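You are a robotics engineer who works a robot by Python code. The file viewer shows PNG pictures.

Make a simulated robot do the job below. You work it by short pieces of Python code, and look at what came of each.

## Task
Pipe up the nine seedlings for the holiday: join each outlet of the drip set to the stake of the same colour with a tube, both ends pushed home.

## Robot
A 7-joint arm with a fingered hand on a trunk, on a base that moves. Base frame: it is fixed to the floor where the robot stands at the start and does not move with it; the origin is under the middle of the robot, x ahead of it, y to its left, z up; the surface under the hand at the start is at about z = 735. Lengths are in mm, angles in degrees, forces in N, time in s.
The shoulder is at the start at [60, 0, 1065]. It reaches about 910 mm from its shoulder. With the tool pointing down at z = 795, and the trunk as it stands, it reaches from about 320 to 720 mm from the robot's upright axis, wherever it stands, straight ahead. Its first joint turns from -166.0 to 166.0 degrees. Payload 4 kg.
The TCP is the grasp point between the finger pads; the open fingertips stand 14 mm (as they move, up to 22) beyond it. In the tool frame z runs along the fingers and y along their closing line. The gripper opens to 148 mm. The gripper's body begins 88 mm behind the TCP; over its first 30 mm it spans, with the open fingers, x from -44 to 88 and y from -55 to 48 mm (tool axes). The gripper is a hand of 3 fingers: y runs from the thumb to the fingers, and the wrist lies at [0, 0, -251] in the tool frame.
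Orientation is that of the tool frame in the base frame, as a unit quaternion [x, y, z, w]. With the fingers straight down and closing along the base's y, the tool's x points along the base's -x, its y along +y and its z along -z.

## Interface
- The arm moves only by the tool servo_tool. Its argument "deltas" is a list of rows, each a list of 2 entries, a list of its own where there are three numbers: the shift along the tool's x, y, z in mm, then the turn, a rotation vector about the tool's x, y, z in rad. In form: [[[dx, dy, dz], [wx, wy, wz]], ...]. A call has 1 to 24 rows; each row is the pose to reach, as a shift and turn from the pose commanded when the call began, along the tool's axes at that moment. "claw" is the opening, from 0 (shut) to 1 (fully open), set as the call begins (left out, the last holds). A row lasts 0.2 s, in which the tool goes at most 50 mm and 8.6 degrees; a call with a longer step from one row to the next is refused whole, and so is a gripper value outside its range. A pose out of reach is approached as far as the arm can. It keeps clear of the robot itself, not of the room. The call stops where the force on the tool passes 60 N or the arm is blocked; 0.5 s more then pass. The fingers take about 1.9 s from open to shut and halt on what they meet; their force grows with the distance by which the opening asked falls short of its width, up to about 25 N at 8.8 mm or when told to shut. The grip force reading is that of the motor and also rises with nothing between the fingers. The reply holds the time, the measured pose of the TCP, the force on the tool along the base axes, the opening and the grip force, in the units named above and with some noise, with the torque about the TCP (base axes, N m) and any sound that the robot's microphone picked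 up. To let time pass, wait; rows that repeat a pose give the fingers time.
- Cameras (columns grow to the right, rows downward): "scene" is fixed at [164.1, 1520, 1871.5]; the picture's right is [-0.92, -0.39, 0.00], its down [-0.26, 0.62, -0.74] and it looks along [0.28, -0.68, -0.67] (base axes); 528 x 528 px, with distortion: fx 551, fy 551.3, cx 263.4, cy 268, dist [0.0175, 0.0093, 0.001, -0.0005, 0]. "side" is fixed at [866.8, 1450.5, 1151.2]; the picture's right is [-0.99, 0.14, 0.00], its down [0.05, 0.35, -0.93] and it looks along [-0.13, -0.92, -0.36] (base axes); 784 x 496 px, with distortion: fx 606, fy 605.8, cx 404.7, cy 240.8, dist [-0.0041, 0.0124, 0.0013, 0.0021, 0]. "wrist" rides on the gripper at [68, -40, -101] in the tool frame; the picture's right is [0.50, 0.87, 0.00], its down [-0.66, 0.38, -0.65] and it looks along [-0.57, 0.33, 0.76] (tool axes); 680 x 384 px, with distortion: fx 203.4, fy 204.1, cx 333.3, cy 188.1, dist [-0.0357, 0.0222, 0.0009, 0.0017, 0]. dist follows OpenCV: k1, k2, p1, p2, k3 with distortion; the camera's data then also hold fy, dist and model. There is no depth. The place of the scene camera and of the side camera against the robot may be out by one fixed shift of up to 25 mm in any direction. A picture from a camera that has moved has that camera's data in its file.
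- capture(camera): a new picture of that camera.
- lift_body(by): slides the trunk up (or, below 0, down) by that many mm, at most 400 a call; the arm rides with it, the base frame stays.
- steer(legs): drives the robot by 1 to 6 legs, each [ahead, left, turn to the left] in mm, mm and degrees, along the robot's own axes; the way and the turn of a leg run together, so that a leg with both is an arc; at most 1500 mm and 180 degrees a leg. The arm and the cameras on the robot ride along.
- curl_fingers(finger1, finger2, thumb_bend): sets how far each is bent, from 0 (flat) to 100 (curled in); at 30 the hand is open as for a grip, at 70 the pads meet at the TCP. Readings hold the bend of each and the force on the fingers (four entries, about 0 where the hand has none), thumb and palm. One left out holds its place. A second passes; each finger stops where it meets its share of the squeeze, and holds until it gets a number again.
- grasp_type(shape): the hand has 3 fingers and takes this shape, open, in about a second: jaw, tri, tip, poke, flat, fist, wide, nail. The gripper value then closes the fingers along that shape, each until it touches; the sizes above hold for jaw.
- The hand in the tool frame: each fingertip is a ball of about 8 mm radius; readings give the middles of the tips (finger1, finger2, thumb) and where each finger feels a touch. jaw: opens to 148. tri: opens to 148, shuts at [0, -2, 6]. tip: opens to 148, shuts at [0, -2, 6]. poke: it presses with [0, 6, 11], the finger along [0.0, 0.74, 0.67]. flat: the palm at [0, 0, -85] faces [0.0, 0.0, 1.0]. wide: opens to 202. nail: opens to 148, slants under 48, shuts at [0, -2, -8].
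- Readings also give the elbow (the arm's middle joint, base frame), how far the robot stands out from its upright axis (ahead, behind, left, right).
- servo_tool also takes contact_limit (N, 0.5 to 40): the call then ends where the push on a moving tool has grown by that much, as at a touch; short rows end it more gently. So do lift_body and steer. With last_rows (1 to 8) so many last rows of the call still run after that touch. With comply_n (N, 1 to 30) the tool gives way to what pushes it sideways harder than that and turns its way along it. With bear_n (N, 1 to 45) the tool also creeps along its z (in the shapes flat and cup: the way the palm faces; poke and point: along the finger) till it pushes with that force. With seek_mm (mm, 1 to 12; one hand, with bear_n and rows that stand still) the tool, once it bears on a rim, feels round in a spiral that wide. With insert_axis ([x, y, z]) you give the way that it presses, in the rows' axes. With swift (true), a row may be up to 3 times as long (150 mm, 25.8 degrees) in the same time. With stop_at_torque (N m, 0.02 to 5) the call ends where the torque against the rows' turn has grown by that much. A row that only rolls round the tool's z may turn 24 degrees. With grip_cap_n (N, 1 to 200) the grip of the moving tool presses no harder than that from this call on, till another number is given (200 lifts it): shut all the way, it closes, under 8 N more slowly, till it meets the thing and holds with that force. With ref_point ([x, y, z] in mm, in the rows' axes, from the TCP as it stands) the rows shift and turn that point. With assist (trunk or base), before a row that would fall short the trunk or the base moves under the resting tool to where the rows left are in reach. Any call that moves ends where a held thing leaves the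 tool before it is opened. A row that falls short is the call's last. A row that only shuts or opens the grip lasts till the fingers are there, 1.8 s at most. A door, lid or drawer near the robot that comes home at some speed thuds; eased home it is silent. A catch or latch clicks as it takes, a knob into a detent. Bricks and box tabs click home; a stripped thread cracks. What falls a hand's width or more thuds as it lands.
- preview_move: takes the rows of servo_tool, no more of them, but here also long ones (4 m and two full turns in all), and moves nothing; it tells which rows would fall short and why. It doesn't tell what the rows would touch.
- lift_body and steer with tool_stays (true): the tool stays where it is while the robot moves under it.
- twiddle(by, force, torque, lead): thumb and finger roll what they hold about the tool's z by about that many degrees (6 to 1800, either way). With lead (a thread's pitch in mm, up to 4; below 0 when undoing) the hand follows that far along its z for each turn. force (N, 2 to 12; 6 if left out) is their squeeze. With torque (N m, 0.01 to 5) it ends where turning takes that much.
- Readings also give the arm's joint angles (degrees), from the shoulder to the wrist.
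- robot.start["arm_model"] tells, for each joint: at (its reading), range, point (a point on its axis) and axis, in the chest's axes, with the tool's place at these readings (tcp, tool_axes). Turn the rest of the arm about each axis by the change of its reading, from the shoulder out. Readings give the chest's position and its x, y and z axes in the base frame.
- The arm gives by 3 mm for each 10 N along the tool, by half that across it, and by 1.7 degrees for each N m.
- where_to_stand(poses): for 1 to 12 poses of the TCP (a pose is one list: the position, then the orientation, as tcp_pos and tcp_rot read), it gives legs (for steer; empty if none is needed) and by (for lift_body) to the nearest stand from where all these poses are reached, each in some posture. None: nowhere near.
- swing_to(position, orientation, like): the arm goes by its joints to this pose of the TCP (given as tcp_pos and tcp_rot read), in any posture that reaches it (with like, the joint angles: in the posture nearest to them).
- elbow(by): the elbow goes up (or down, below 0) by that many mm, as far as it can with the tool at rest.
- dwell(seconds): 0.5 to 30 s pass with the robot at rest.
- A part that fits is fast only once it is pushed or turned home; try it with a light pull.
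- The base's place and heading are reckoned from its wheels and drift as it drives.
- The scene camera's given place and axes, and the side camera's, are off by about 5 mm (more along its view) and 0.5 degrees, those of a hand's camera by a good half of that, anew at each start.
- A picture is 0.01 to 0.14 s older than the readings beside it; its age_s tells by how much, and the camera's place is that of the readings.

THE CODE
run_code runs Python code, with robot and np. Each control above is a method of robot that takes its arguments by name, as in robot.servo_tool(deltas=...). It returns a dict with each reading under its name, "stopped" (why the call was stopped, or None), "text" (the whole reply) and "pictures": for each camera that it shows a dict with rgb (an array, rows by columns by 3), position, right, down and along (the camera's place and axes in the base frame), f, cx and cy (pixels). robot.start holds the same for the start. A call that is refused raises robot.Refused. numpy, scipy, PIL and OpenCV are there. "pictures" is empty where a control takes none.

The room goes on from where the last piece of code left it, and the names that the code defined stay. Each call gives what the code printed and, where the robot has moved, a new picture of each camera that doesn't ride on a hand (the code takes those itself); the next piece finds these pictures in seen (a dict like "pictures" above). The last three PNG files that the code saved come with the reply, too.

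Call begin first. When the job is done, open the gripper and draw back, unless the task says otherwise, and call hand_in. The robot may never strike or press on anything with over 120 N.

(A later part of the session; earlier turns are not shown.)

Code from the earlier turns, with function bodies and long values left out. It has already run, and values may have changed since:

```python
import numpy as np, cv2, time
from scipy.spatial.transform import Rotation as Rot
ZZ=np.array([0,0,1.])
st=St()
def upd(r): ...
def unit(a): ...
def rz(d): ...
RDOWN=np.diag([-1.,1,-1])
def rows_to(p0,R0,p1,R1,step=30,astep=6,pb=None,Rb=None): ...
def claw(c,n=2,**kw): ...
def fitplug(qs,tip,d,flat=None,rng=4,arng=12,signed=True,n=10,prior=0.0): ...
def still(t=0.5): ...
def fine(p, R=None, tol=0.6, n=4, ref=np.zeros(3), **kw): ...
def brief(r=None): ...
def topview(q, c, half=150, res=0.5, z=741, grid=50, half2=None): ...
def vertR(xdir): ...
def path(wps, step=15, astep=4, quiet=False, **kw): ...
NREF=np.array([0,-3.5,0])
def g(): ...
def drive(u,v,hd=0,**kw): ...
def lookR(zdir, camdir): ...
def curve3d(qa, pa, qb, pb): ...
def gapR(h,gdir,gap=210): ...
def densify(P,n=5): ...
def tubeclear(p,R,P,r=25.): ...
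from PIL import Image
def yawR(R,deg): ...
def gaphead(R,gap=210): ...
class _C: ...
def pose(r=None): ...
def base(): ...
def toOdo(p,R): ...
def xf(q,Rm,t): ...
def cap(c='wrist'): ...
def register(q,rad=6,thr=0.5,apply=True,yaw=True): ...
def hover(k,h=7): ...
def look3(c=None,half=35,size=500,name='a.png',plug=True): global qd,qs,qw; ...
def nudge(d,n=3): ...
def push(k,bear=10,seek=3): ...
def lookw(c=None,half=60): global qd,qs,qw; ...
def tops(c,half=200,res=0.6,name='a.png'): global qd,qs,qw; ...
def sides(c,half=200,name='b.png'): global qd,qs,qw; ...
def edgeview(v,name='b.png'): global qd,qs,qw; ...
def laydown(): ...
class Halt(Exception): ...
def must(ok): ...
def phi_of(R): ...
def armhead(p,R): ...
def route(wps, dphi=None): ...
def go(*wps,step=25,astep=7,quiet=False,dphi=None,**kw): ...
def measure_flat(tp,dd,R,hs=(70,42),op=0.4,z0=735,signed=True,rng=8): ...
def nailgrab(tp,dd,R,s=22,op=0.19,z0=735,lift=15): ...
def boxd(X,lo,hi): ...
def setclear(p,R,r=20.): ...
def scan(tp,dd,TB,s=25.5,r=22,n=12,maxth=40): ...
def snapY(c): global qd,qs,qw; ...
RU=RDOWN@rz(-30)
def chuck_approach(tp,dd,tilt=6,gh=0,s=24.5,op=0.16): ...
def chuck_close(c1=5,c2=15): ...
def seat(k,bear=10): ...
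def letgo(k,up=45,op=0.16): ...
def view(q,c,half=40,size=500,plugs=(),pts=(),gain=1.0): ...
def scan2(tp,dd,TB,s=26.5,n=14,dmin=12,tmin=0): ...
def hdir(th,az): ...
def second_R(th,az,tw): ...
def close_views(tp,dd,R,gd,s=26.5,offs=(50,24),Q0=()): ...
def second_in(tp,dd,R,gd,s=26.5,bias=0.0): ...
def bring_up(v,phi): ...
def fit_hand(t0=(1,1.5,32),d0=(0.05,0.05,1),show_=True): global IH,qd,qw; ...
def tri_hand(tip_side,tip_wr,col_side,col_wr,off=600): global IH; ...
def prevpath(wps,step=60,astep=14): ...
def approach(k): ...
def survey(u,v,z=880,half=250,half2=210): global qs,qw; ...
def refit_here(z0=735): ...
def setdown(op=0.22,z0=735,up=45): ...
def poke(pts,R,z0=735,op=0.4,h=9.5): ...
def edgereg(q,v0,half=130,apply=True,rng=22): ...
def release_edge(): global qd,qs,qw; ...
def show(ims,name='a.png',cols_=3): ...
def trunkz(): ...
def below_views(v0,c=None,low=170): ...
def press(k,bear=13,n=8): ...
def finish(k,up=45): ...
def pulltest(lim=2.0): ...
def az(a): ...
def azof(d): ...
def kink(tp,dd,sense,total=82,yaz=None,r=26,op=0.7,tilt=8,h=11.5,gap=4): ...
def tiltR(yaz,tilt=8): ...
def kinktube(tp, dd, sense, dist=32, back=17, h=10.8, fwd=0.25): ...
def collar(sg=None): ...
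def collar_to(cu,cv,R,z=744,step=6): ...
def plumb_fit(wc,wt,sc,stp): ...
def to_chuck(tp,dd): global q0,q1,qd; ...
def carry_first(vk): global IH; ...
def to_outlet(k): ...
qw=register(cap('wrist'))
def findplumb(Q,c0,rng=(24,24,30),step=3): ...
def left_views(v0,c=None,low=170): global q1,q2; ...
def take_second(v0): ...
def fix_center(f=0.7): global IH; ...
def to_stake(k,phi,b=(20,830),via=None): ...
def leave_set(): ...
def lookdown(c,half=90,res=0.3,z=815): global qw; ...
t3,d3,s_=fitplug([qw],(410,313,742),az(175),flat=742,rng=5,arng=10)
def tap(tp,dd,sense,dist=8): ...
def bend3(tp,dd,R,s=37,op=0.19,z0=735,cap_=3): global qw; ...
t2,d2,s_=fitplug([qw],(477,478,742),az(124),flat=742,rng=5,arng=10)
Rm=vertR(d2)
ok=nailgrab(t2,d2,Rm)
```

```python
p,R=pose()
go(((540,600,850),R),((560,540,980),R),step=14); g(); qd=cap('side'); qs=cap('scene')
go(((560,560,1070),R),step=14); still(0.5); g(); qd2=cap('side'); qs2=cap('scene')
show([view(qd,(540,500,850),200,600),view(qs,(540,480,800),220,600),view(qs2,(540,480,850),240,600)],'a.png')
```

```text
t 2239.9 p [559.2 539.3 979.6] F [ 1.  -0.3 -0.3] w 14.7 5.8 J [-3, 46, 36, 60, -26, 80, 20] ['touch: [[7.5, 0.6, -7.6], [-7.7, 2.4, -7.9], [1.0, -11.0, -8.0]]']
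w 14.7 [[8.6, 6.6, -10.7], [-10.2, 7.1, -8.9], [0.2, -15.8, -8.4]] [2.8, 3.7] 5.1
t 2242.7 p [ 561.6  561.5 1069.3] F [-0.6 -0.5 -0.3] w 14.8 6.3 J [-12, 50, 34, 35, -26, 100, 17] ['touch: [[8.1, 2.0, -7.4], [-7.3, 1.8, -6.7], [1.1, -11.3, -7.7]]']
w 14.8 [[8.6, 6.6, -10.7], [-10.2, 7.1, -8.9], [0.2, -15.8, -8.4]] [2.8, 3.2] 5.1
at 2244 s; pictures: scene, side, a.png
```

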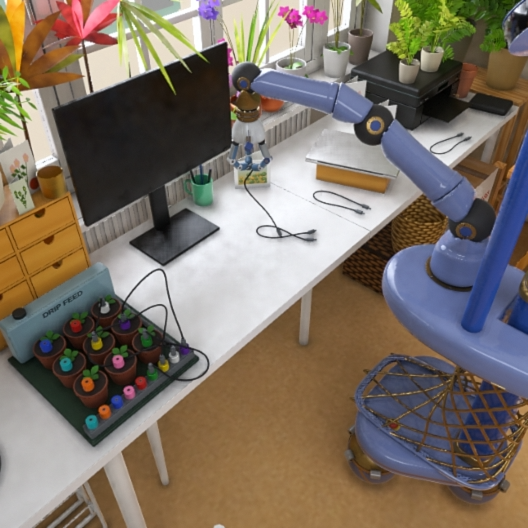

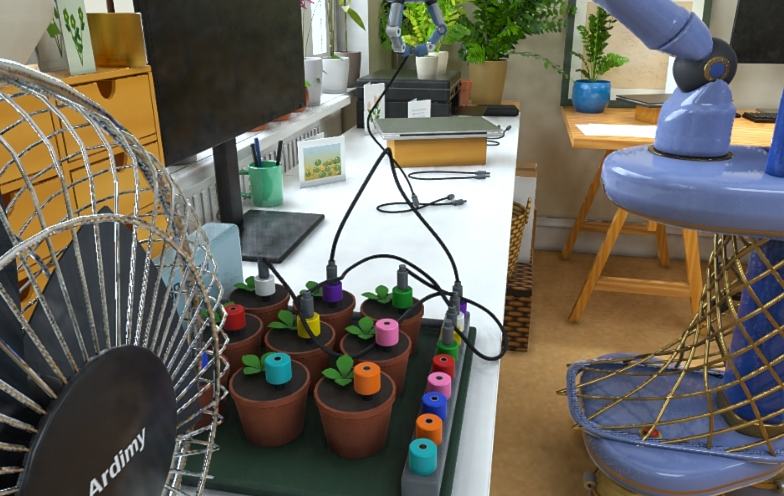

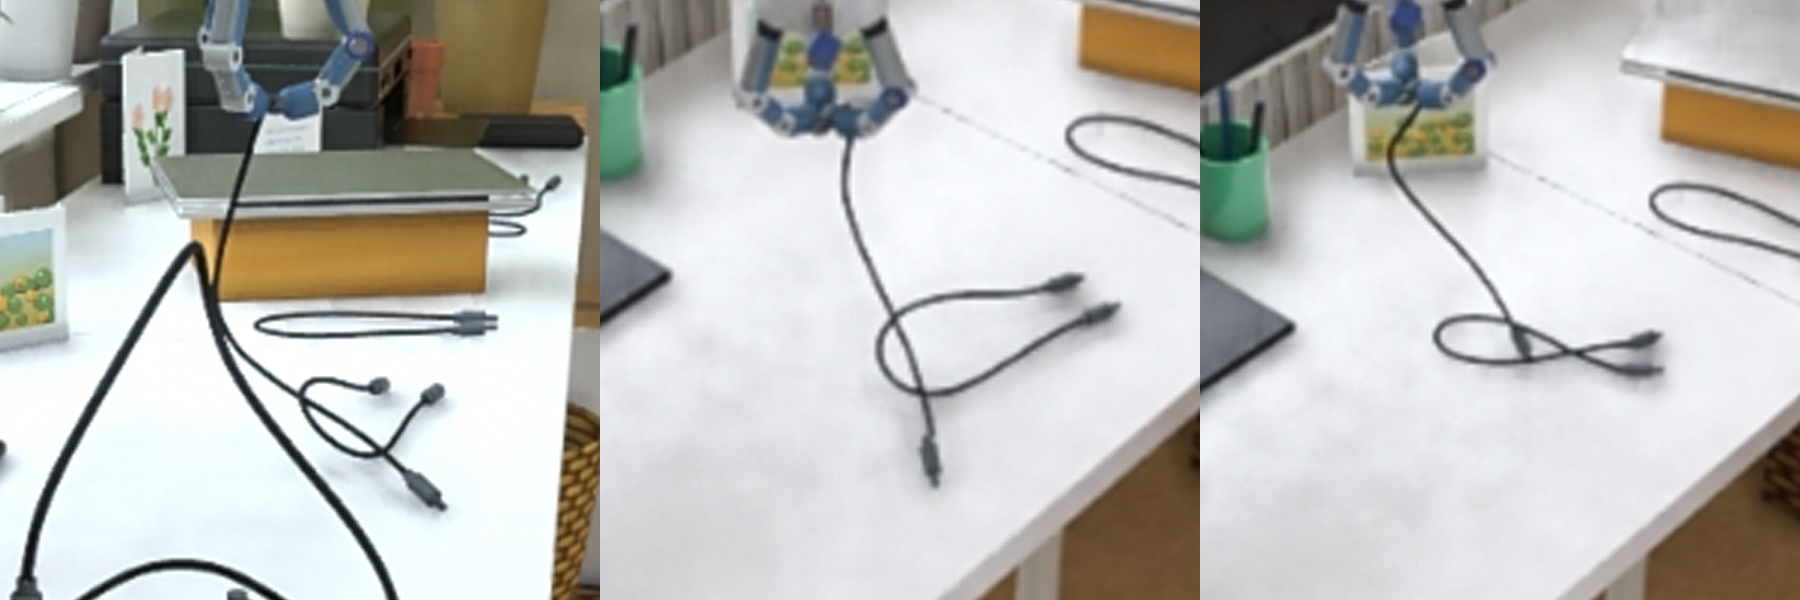

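```python
upd(robot.lift_body(by=95)); still(0.6); g(); qd=cap('side'); qs=cap('scene'); qw=cap('wrist')
show([view(qd,(560,520,930),240,600),view(qs,(560,500,900),270,600),view(qw,pose()[0],60,600)],'a.png'); brief()
```

```text
w 13.8 [[9.8, 6.8, -10.4], [-10.1, 7.6, -9.3], [0.2, -15.8, -8.4]] [3.6, 3.6] 6.3
t 2246.5 p [ 560.   560.6 1165.2] F [-0.4  0.3  0.1] w 13.8 6.8 J [-12, 50, 35, 35, -26, 100, 17] ['touch: [[8.0, 1.1, -7.8], [-6.4, 1.8, -6.0], [0.8, -11.3, -7.2]]']
at 2248 s; pictures: scene, side, a.png
```

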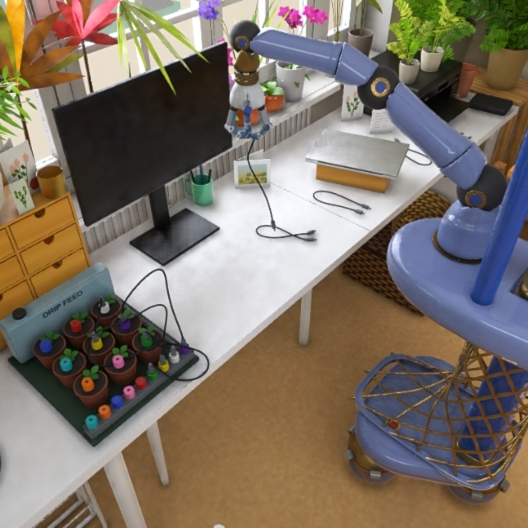

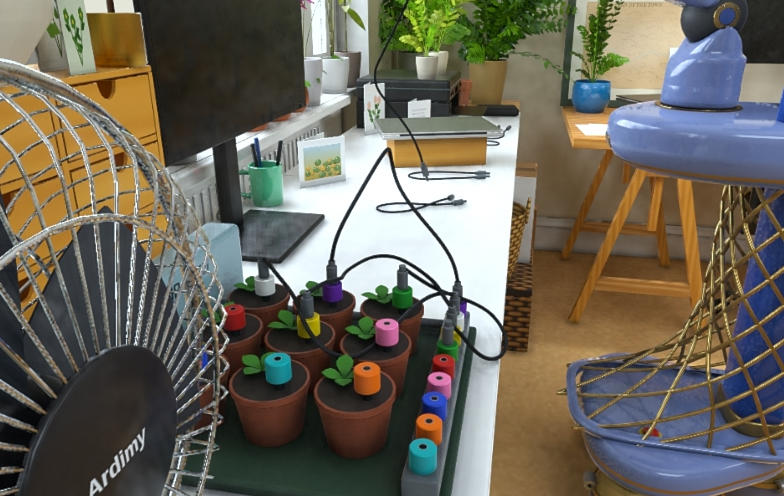

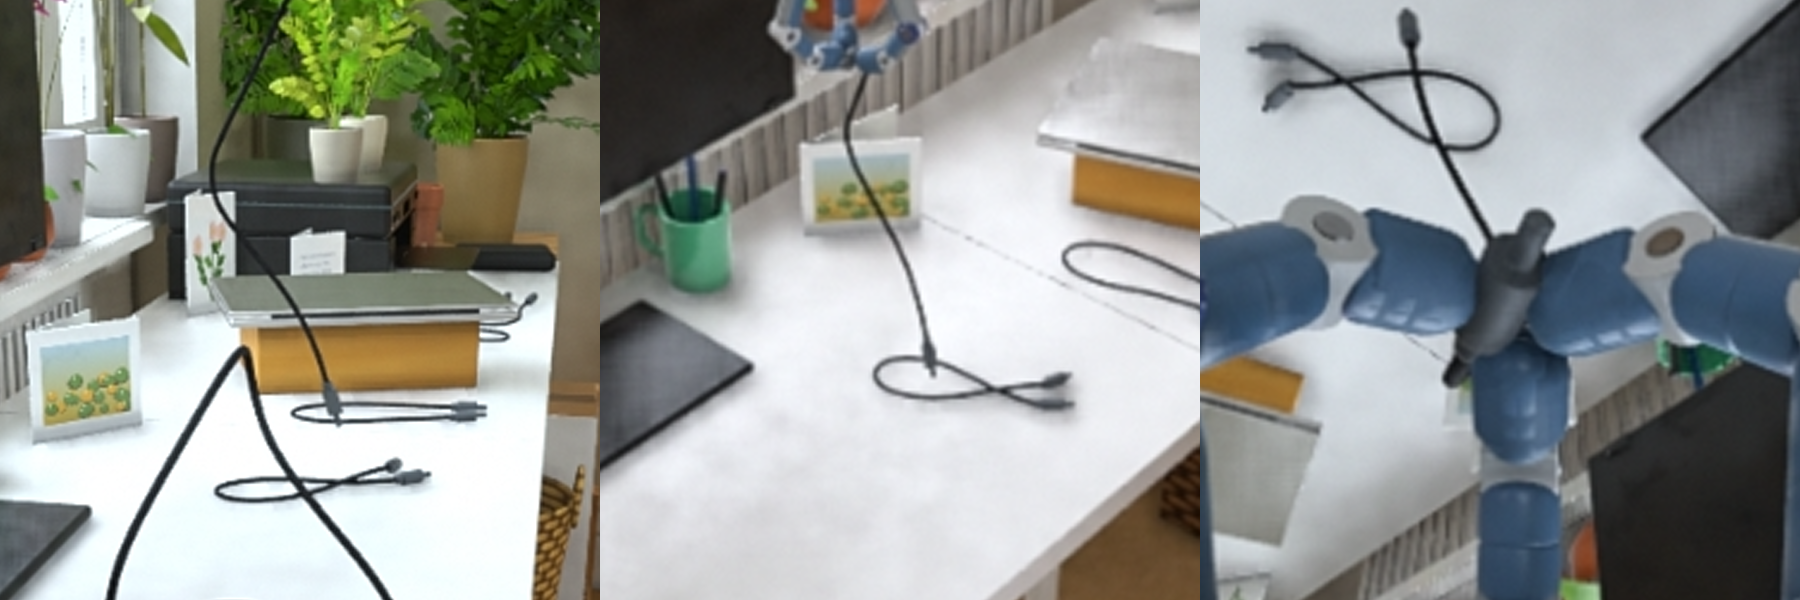

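```python
drive(-40,500); still(0.5); qs=cap('scene'); qd=cap('side'); p,R=pose()
must(path([(p+np.array([-70,-20,-170]),R)],step=45)); still(0.5); qs1=cap('scene'); qd1=cap('side')
must(path([(p+np.array([20,0,-60]),R)],step=45)); still(0.6); qs2=cap('scene'); qd2=cap('side'); g()
c=(520,700,850)
show([view(q,c,170,450) for q in (qd,qd1,qd2,qs,qs1,qs2)],'a.png')
```

```text
base [-39.7 497.3   1.1] t 2249.7 p [ 559.9  732.4 1163.2] F [-0.3  0.5 -0.3] w 13.8 6.0 J [-12, 50, 35, 35, -26, 100, 17] ['touch: [[7.4, 1.4, -7.6], [-6.9, 2.6, -6.8], [1.2, -10.9, -6.1]]']
t 2253.1 p [490.2 713.4 995.8] F [-0.1  0.4  0.2] w 13.0 6.0 J [1, 40, 36, 88, -25, 61, 27] ['touch: [[7.9, 1.1, -8.4], [-7.5, 1.9, -6.3], [1.4, -9.9, -8.0]]']
t 2256.2 p [ 579.3  732.8 1101. ] F [ 0.4  0.9 -0.8] w 12.9 6.6 J [-10, 53, 33, 41, -26, 91, 17] ['touch: [[7.9, 1.1, -6.7], [-5.3, 2.6, -5.1], [0.9, -9.7, -8.0]]']
w 13.4 [[9.4, 7.4, -9.0], [-9.1, 6.0, -9.2], [-0.1, -15.0, -9.7]] [4.6, 3.5] 7.4
at 2258 s; pictures: scene, side, a.png
```

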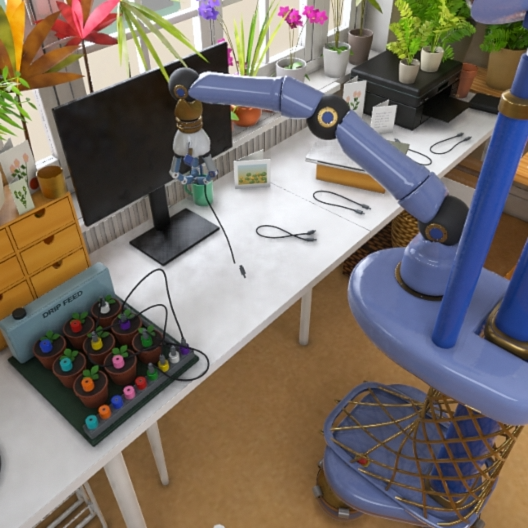

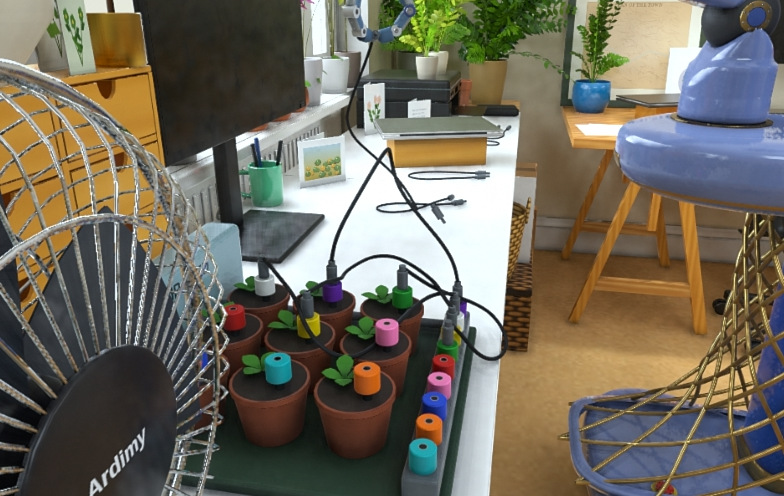

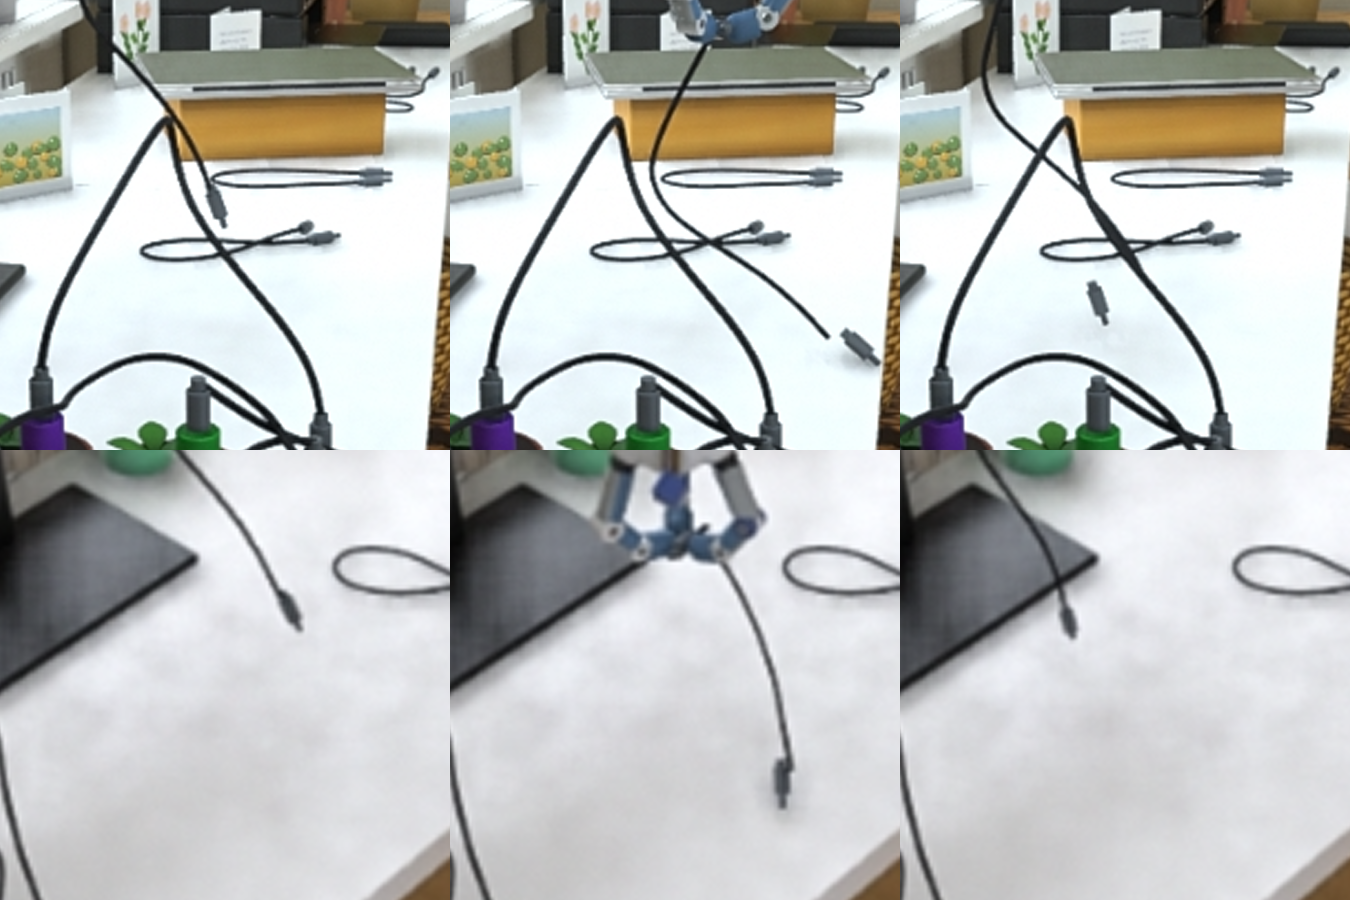

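```python
p,R=pose(); ims=[]
for i in range(2):
    must(path([(np.array([575,720,1150.]),R)],step=30,quiet=True)); still(1.5); ims.append(view(cap('side'),(540,700,850),170,450))
    must(path([(np.array([590,720,1040.]),R)],step=30,quiet=True)); still(0.6); ims.append(view(cap('side'),(540,700,820),170,450)); ims.append(view(cap('scene'),(540,700,800),170,450)); g()
show(ims,'a.png')
```

```text
w 12.7 [[9.2, 7.1, -10.6], [-9.1, 6.0, -9.2], [-0.5, -15.8, -8.3]] [6.2, 4.5] 9.5
w 12.6 [[9.2, 7.1, -10.6], [-9.1, 6.0, -9.2], [-0.5, -15.8, -8.3]] [6.9, 4.1] 10.0
at 2274 s; pictures: scene, side, a.png
```

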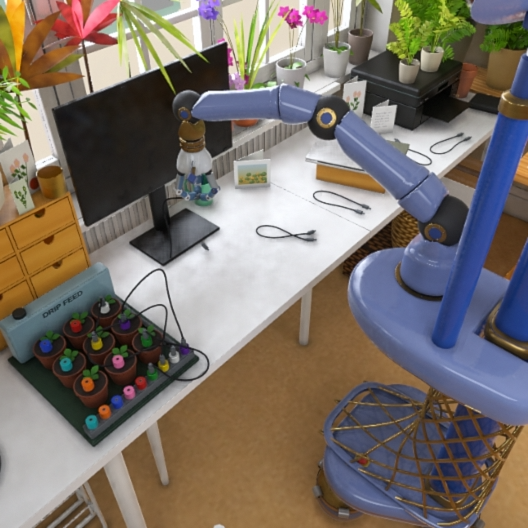

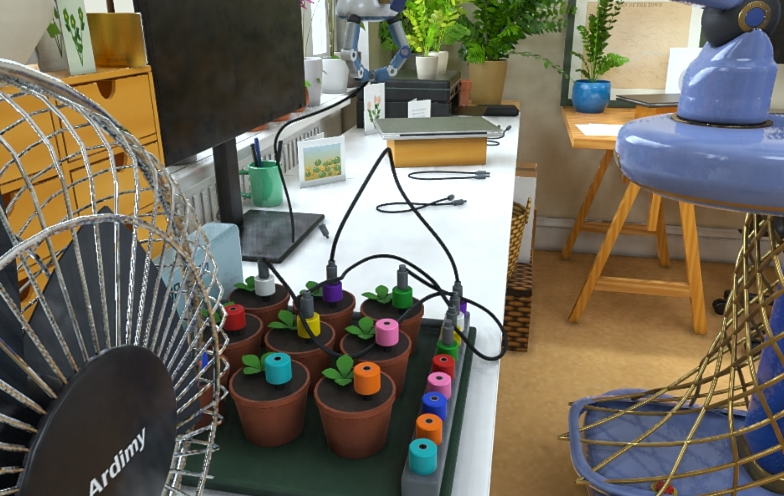

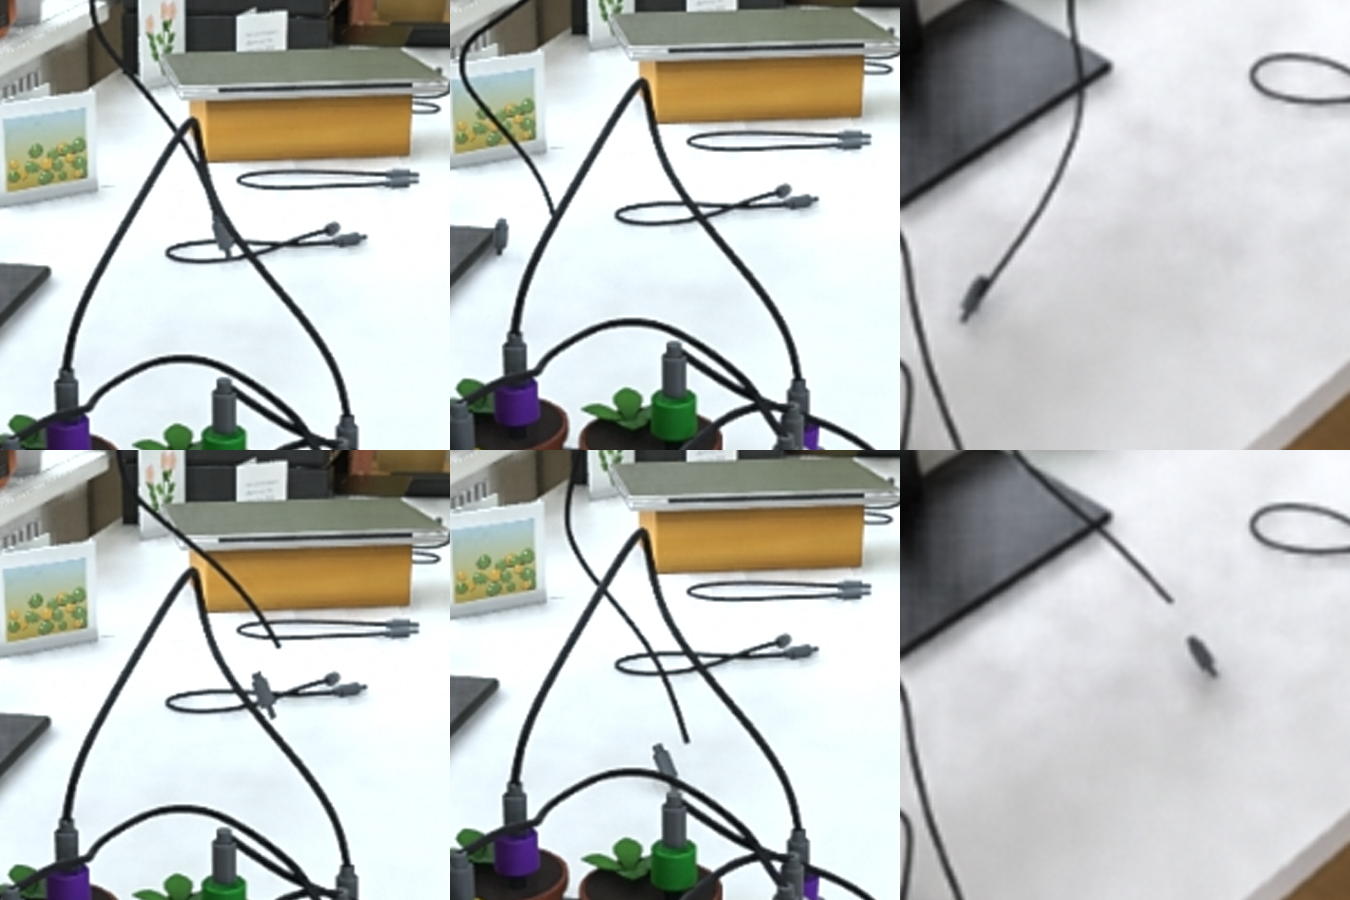

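```python
p,R=pose()
must(path([(np.array([540,700,900.]),R),(np.array([520,730,790.]),R)],step=30)); still(0.8); g()
tops((540,660),half=220,res=0.75)
```

```text
t 2279.9 p [519.9 728.2 789.1] F [ 0.6  0.1 -0.2] w 12.8 8.9 J [-8, 64, 26, 78, -34, 45, 31] ['touch: [[6.5, 1.4, -5.9], [-7.1, 0.7, -4.4], [2.0, -11.5, -7.5]]']
w 12.8 [[9.7, 5.2, -11.5], [-9.1, 6.0, -9.2], [-0.5, -15.8, -8.3]] [7.0, 4.6] 10.5
at 2281 s; pictures: scene, side, a.png
```

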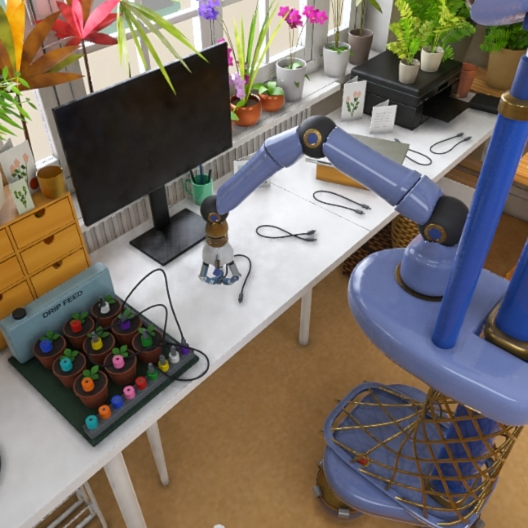

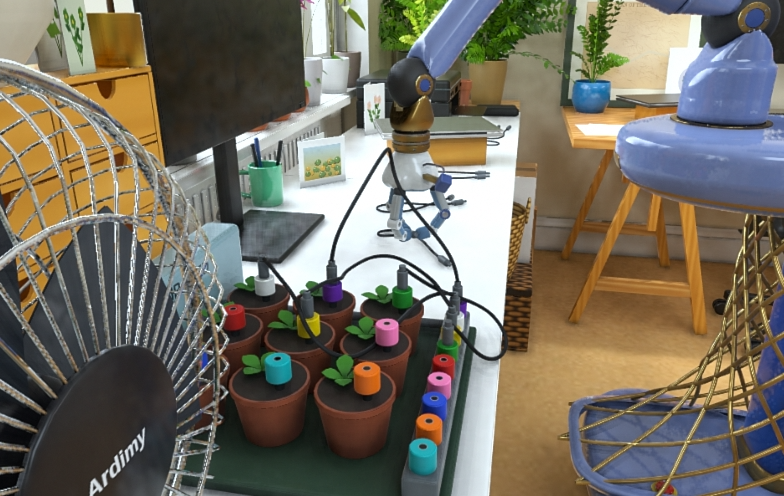

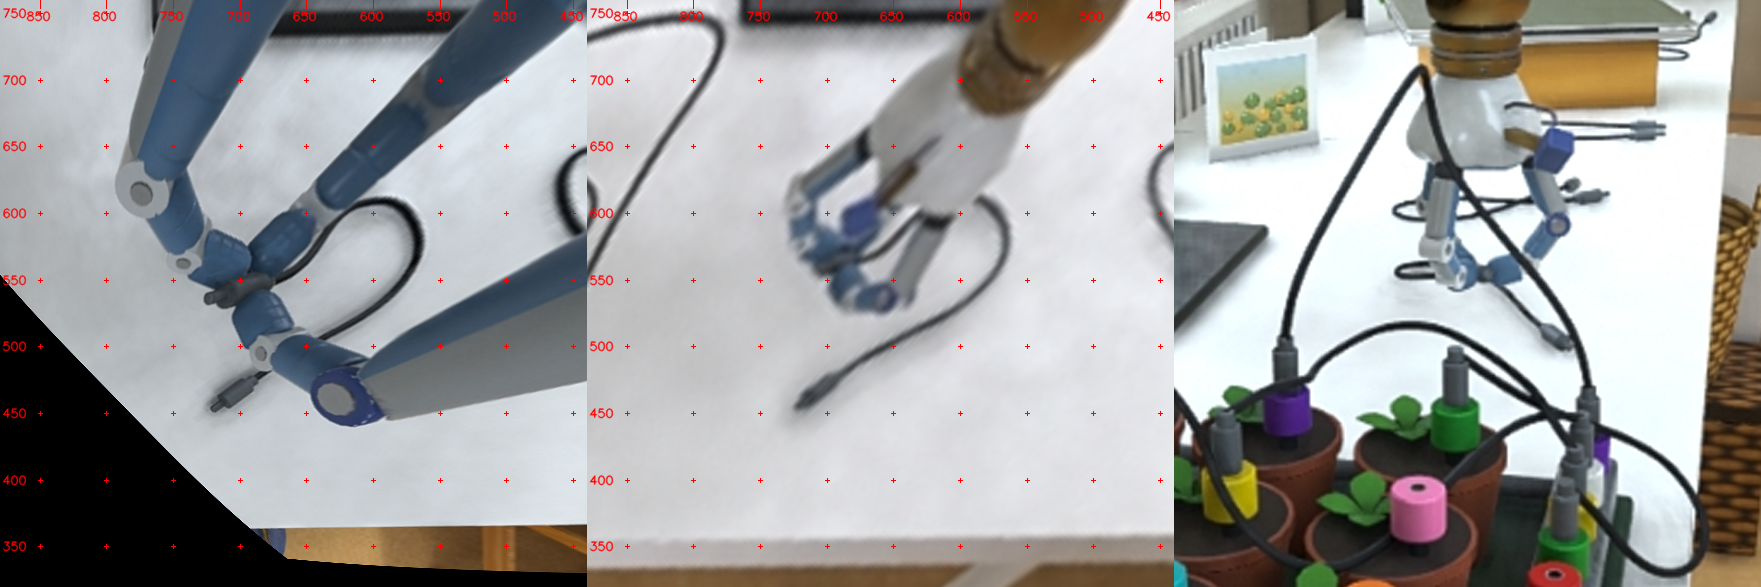

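```python
CS=-1
go(((420,700,765),RDOWN@rz(20)),((325,680,752),RU),step=12,astep=6); still(0.5); qw=cap('wrist'); edgereg(qw,680,half=80); g()
qd0=cap('side'); qw0=qw
Rt=Rot.from_rotvec([0,np.radians(-10),0]).as_matrix()@RU; print(Rt[:,2])
must(path([(np.array([324,680,735.]),Rt),(np.array([324,680,708.]),Rt)],step=4,contact_limit=2.5)); still(0.5); g()
qd=cap('side'); qw=cap('wrist'); qs=cap('scene'); p,R=pose()
show([view(qw0,p+ZZ*50,60,450),view(qw,p+ZZ*8,60,450),view(qd,p+np.array([60,0,40]),130,450)],'a.png')
```

```text
t 2285.0 p [326.5 680.3 752.2] F [ 0.6 -0.1  0.2] w 12.9 9.5 J [-4, 55, 27, 124, -79, 22, -20] ['touch: [[7.4, 1.0, -5.5], [-5.7, 1.3, -3.2], [1.2, -10.9, -7.4]]']
edge at 357.8 slope -0.86 deg, n=35, inside False, span 68
w 12.9 [[9.2, 5.6, -9.6], [-9.4, 6.4, -9.1], [-0.5, -15.8, -8.3]] [7.0, 4.0] 9.9
[ 0.2  0.  -1. ]
t 2288.5 p [324.1 677.7 708.6] F [ 0.1 -0.1 -0.8] w 12.9 9.0 J [-8, 63, 26, 127, -122, 31, 23] ['touch: [[6.9, 1.4, -6.4], [-6.0, 1.6, -3.4], [0.5, -10.0, -7.6]]']
w 12.9 [[9.2, 5.6, -9.6], [-9.3, 6.6, -9.9], [0.0, -16.3, -9.2]] [6.6, 3.7] 9.8
at 2289 s; pictures: scene, side, a.png
```

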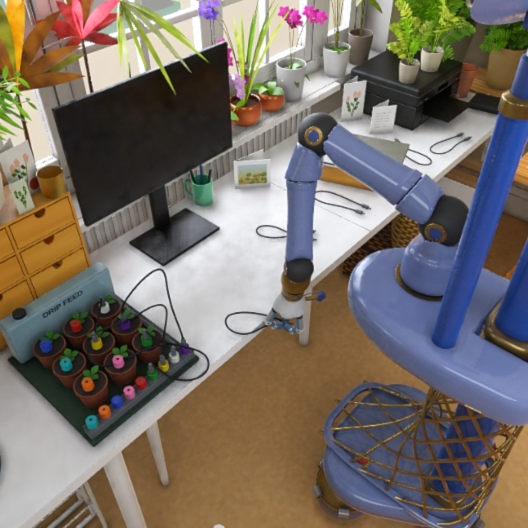

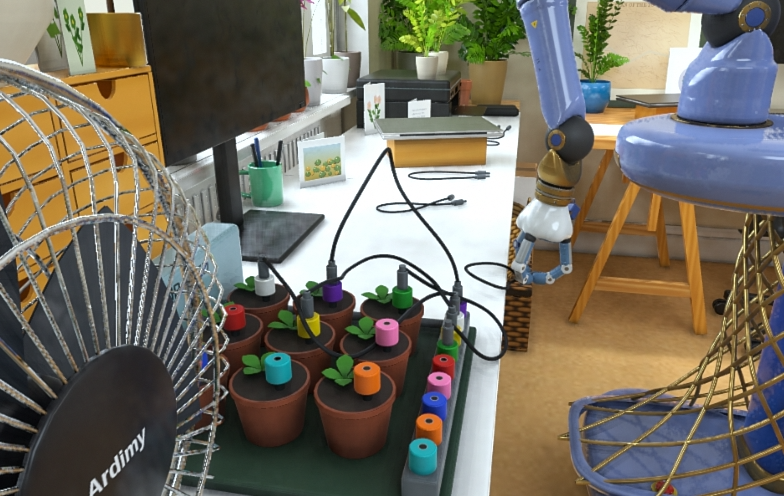

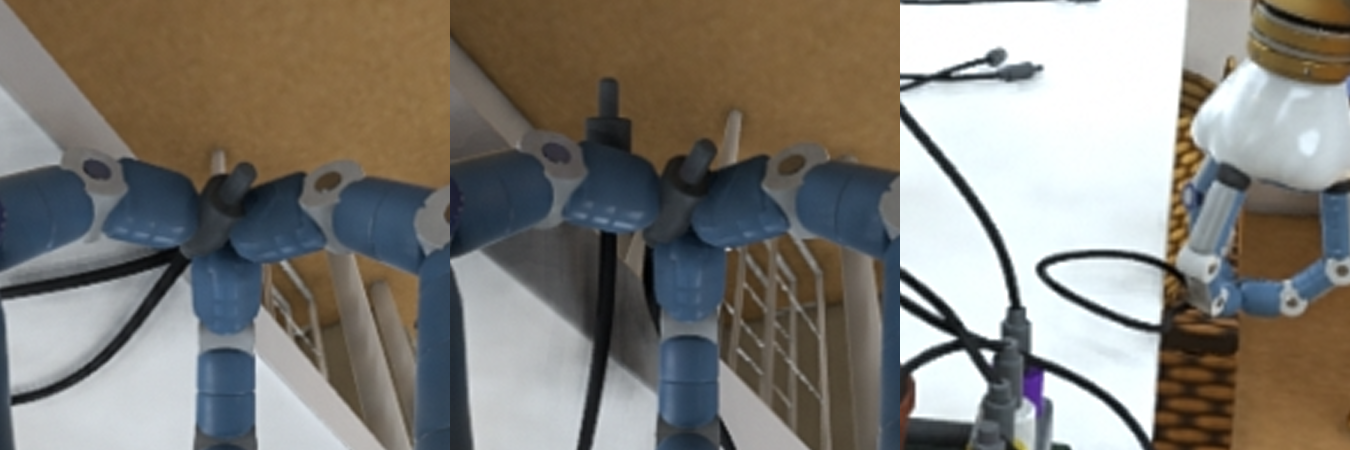

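```python
p,R=pose()
go((p+np.array([-3,0,50]),RU),((420,700,775),RDOWN@rz(10)),((540,740,760),RDOWN@rz(45)),step=12,astep=6); still(0.5); qw0=cap('wrist'); g()
setdown(up=60); qw=cap('wrist'); qs=cap('scene')
show([view(qw0,pose()[0]-ZZ*35,60,560),topview(qs,(560,700),half=200,res=0.715),topview(qw,(560,700),half=200,res=0.715)],'a.png')
```

```text
t 2295.3 p [540.6 740.8 759.9] F [ 0.   0.9 -0.2] w 13.0 9.1 J [-10, 72, 26, 68, -34, 47, -1] ['touch: [[6.6, 0.4, -6.9], [-5.9, -0.4, -2.0], [0.6, -10.2, -8.1]]']
w 13.0 [[8.2, 7.4, -10.9], [-9.4, 7.0, -8.0], [0.1, -14.8, -9.3]] [7.8, 3.2] 10.3
at 2303 s; pictures: scene, side, a.png
```

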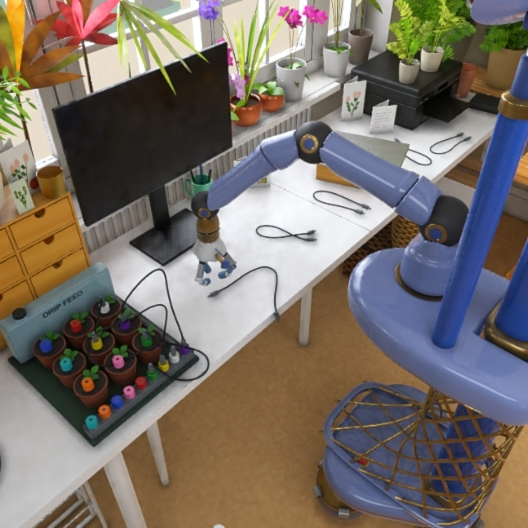

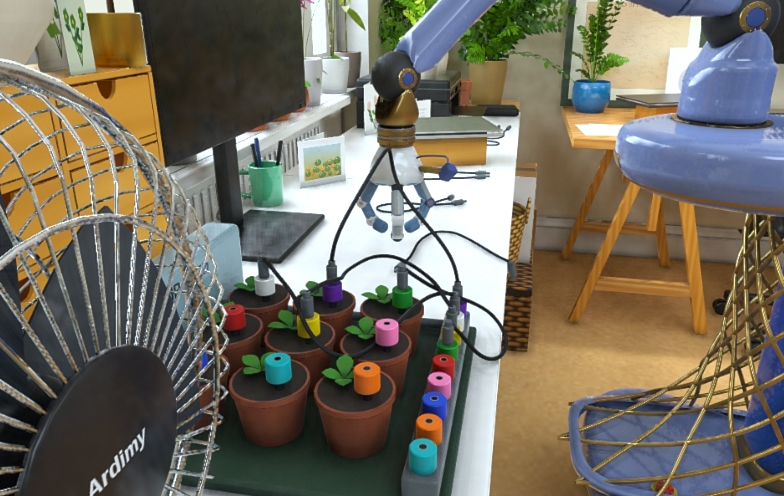

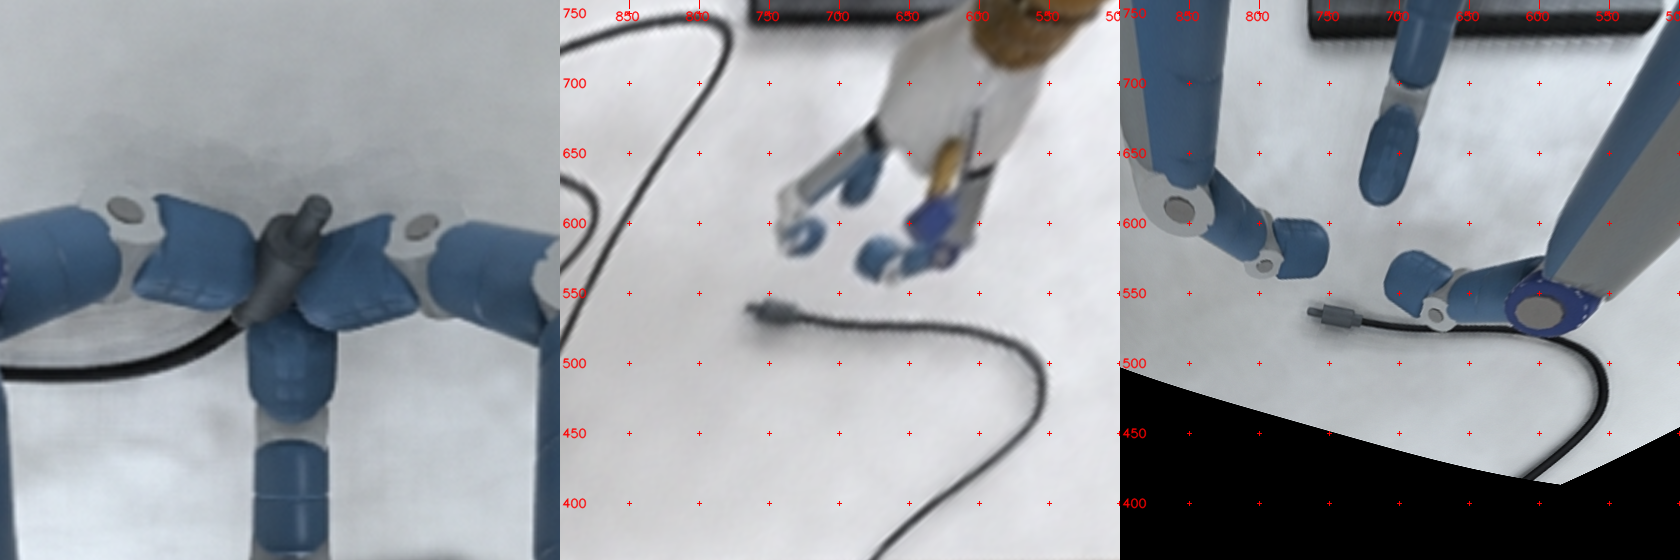

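```python
p,R=pose(); go((p+ZZ*30,R),quiet=True); upd(robot.grasp_type(shape='jaw')); claw(0.8)
go(((380,660,850),RU),step=20); still(); qw=cap('wrist'); qd=cap('side'); qs=cap('scene')
show([topview(qw,(440,660),half=140,res=0.5),view(qd,(350,680,725),60,560),view(qw,(350,680,725),50,560)],'a.png')
```

```text
t 2308.9 p [380.4 664.2 848. ] F [-0.5  1.2  0. ] w 117.2 0.0 J [11, 45, 41, 120, -54, 35, -50] []
at 2309 s; pictures: scene, side, a.png
```

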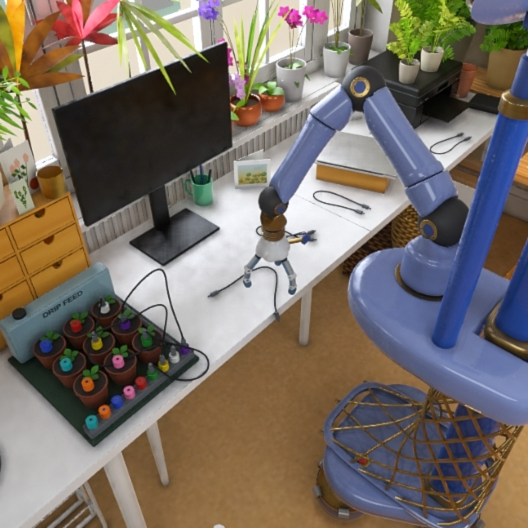

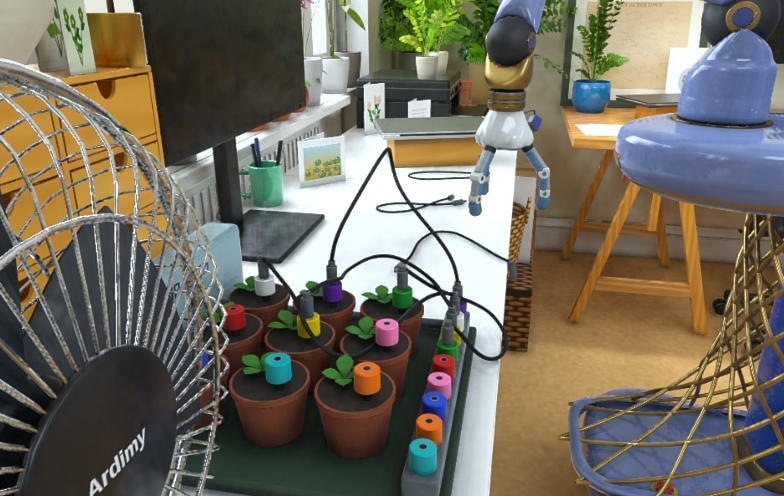

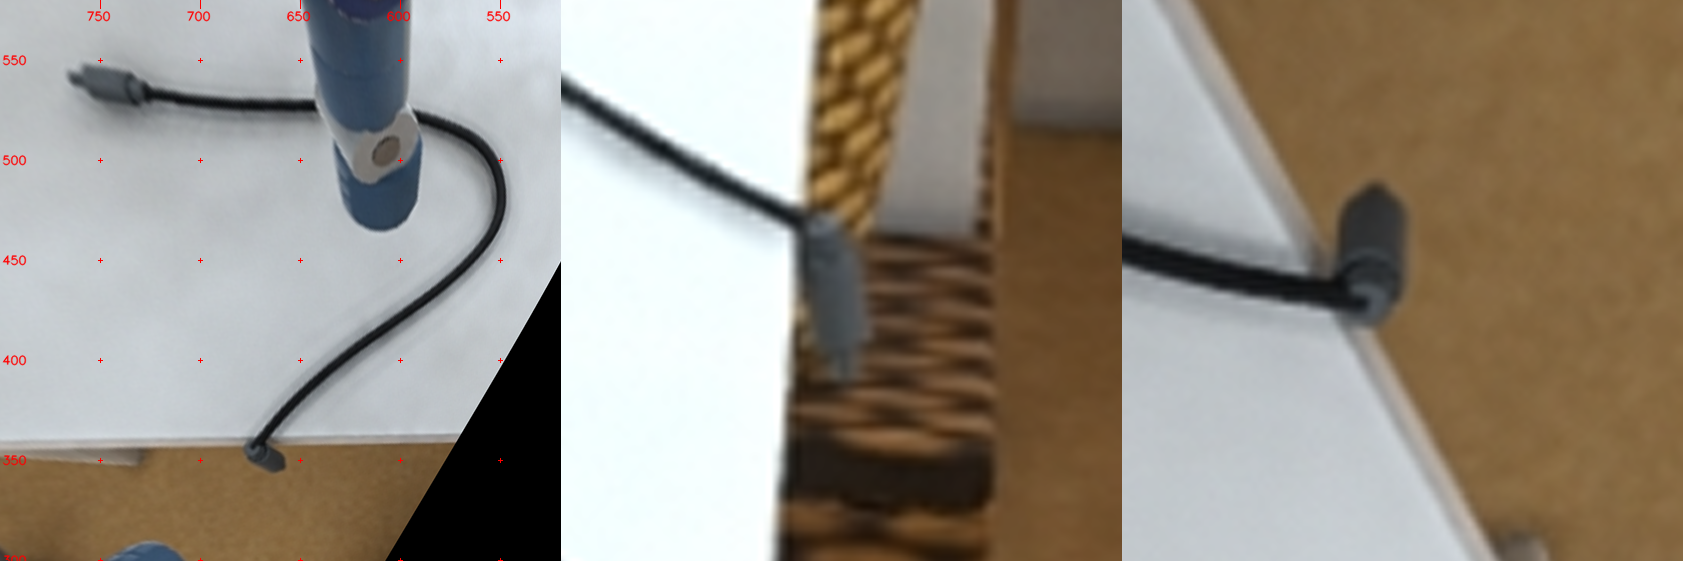

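```python
def fork(pts,yaz,op=0.22,tilt=20,h=10.2,z0=735):
    # push with the two fingers; yaz = heading of the push
    R=vertR(az(yaz-90)); R1=R@Rot.from_rotvec([np.radians(tilt),0,0]).as_matrix()
    if (R1@np.array([0,1,0.]))[2]>0: R1=R@Rot.from_rotvec([-np.radians(tilt),0,0]).as_matrix()
    R=R1; claw(op,n=2); f=np.mean(np.array(st.r['fingertips'][:2],float),0); print('fingers',st.r['fingertips'],'phi',phi_of(R),R[:,1])
    P=[np.array([x,y,z0+h])-R@f for x,y in pts]
    go((P[0]+ZZ*30,R),quiet=True); fine(P[0]+ZZ*14,R,tol=0.8)
    path([(P[0],R)],step=3,quiet=True,contact_limit=2.0); dz=pose()[0][2]-P[0][2]; print('down',pose()[0]-P[0],st.r['stopped'])
    if st.r['stopped']: P=[p+ZZ*(max(dz,0)+1) for p in P]
    must(path([(p,R) for p in P[1:]],step=4,quiet=True))
    qa=cap('scene'); p,_=pose(); back=unit(P[-2]-P[-1]); go((p+back*6+ZZ*45,R),step=10,quiet=True); still(); return qa
qa=fork([(488,534),(486,600)],90)
qs=cap('scene'); qd=cap('side'); qw=cap('wrist')
show([topview(qa,(450,680),half=170,res=0.6),topview(qs,(450,680),half=170,res=0.6),view(qd,(380,680,735),110,560)],'a.png')
```

```text
fingers [[20.3, 13.0, 6.1], [-19.9, 12.0, 5.1], [0.0, -23.9, 4.8]] phi 180.0 [ 0.  -0.9 -0.3]
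down [0.4 0.  0.1] None
at 2329 s; pictures: scene, side, a.png
```

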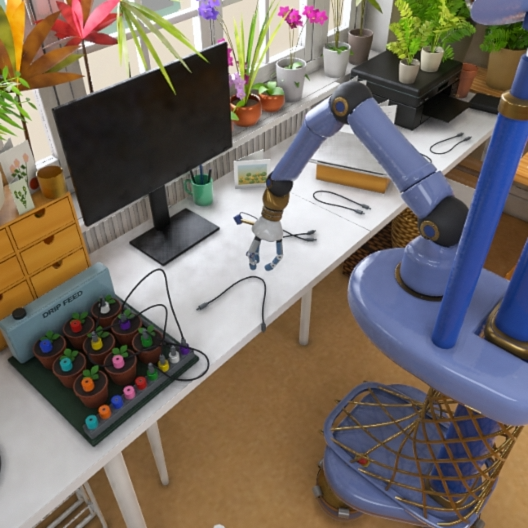

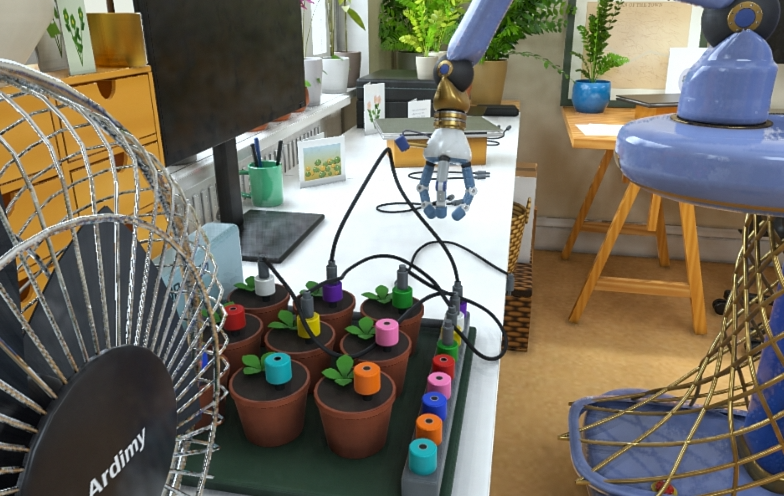

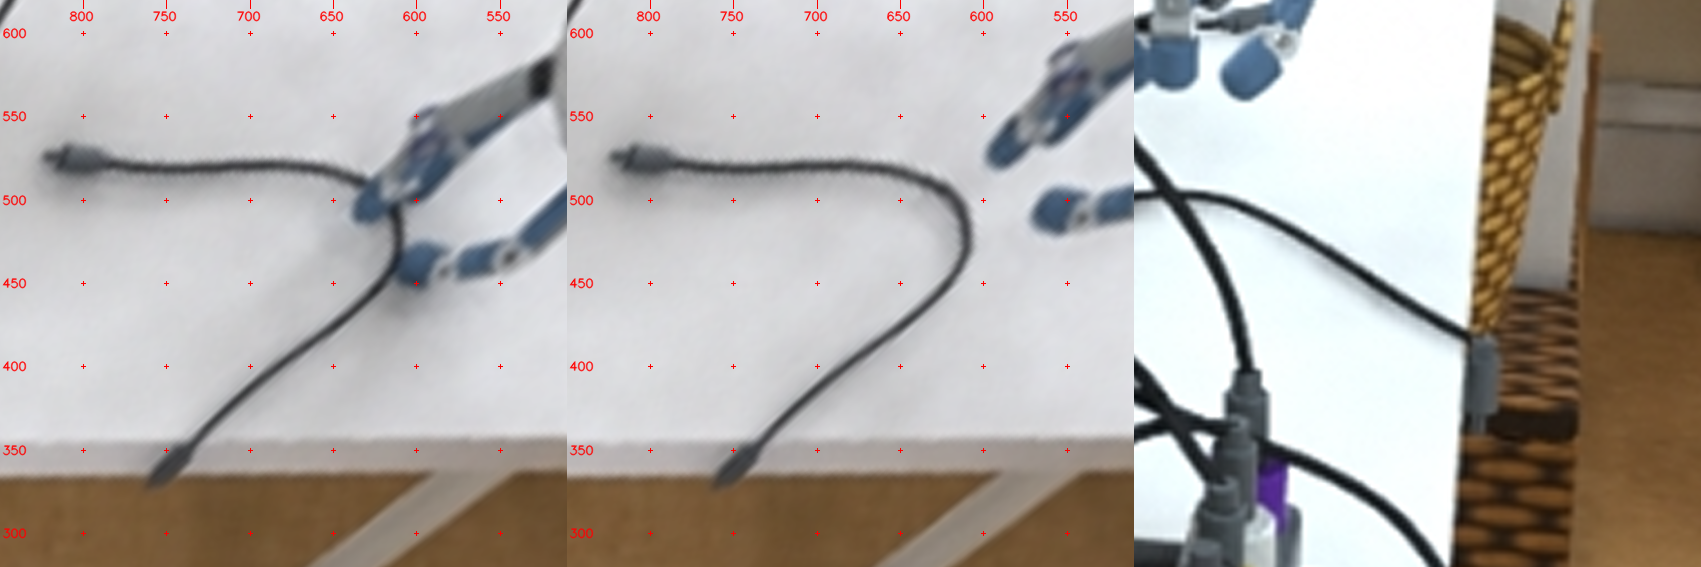

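```python
Rm=vertR(az(85))
tp,dd,s_=measure_flat((526,820),az(85),Rm,hs=(70,42),rng=9)
qs=cap('scene'); qd=cap('side'); Image.fromarray(view(qd,(352,735,720),50,400)).save('b.png')
if s_>2.5:
    Rm=vertR(dd); ok=nailgrab(tp,dd,Rm,lift=5); print(ok); edge_F=np.array([353,733.]); p,R=pose()
    if ok:
        rel=p[:2]-edge_F; Q2=rz(22); tgt=np.r_[np.array([322,690.])+Q2[:2,:2]@rel,p[2]]; print(p,tgt)
        go((tgt,Q2@R),step=5,astep=2); still(0.7); g(); tops((430,720),half=170,res=0.6,name='b.png')
```

```text
[525.5 821.9 742. ] [0.121, 0.993, 0.0] 3.82
[525.4 824.2 742. ] [0.124, 0.992, 0.0] 3.71
touch z -0.7 [[16.3, 10.6, -1.0], [-15.6, 11.5, -1.2], None]
w 15.2 [[11.5, 7.4, -8.2], [-11.9, 6.3, -9.0], [0.0, -15.8, -8.2]] [4.2, 3.1, 0.0, 0.0, 6.1, 0.0] [[9.2, 3.1, -7.9], [-11.5, 1.2, -8.3], [-1.0, -10.9, -7.2]]
True
[525.5 803.3 738.3] [455.5 819.8 738.3]
t 2350.2 p [456.2 821.1 737.1] F [ 0.1 -0.4 -0.6] w 14.3 6.0 J [-28, 67, 11, 78, -18, 36, 33] ['touch: [[10.1, 2.1, -7.8], [-11.3, 0.9, -8.0], [-0.6, -11.3, -7.1]]']
w 14.3 [[12.2, 5.9, -9.8], [-11.7, 7.3, -8.7], [0.0, -15.8, -8.2]] [4.8, 3.4] 7.3
at 2351 s; pictures: scene, side, a.png, b.png
```

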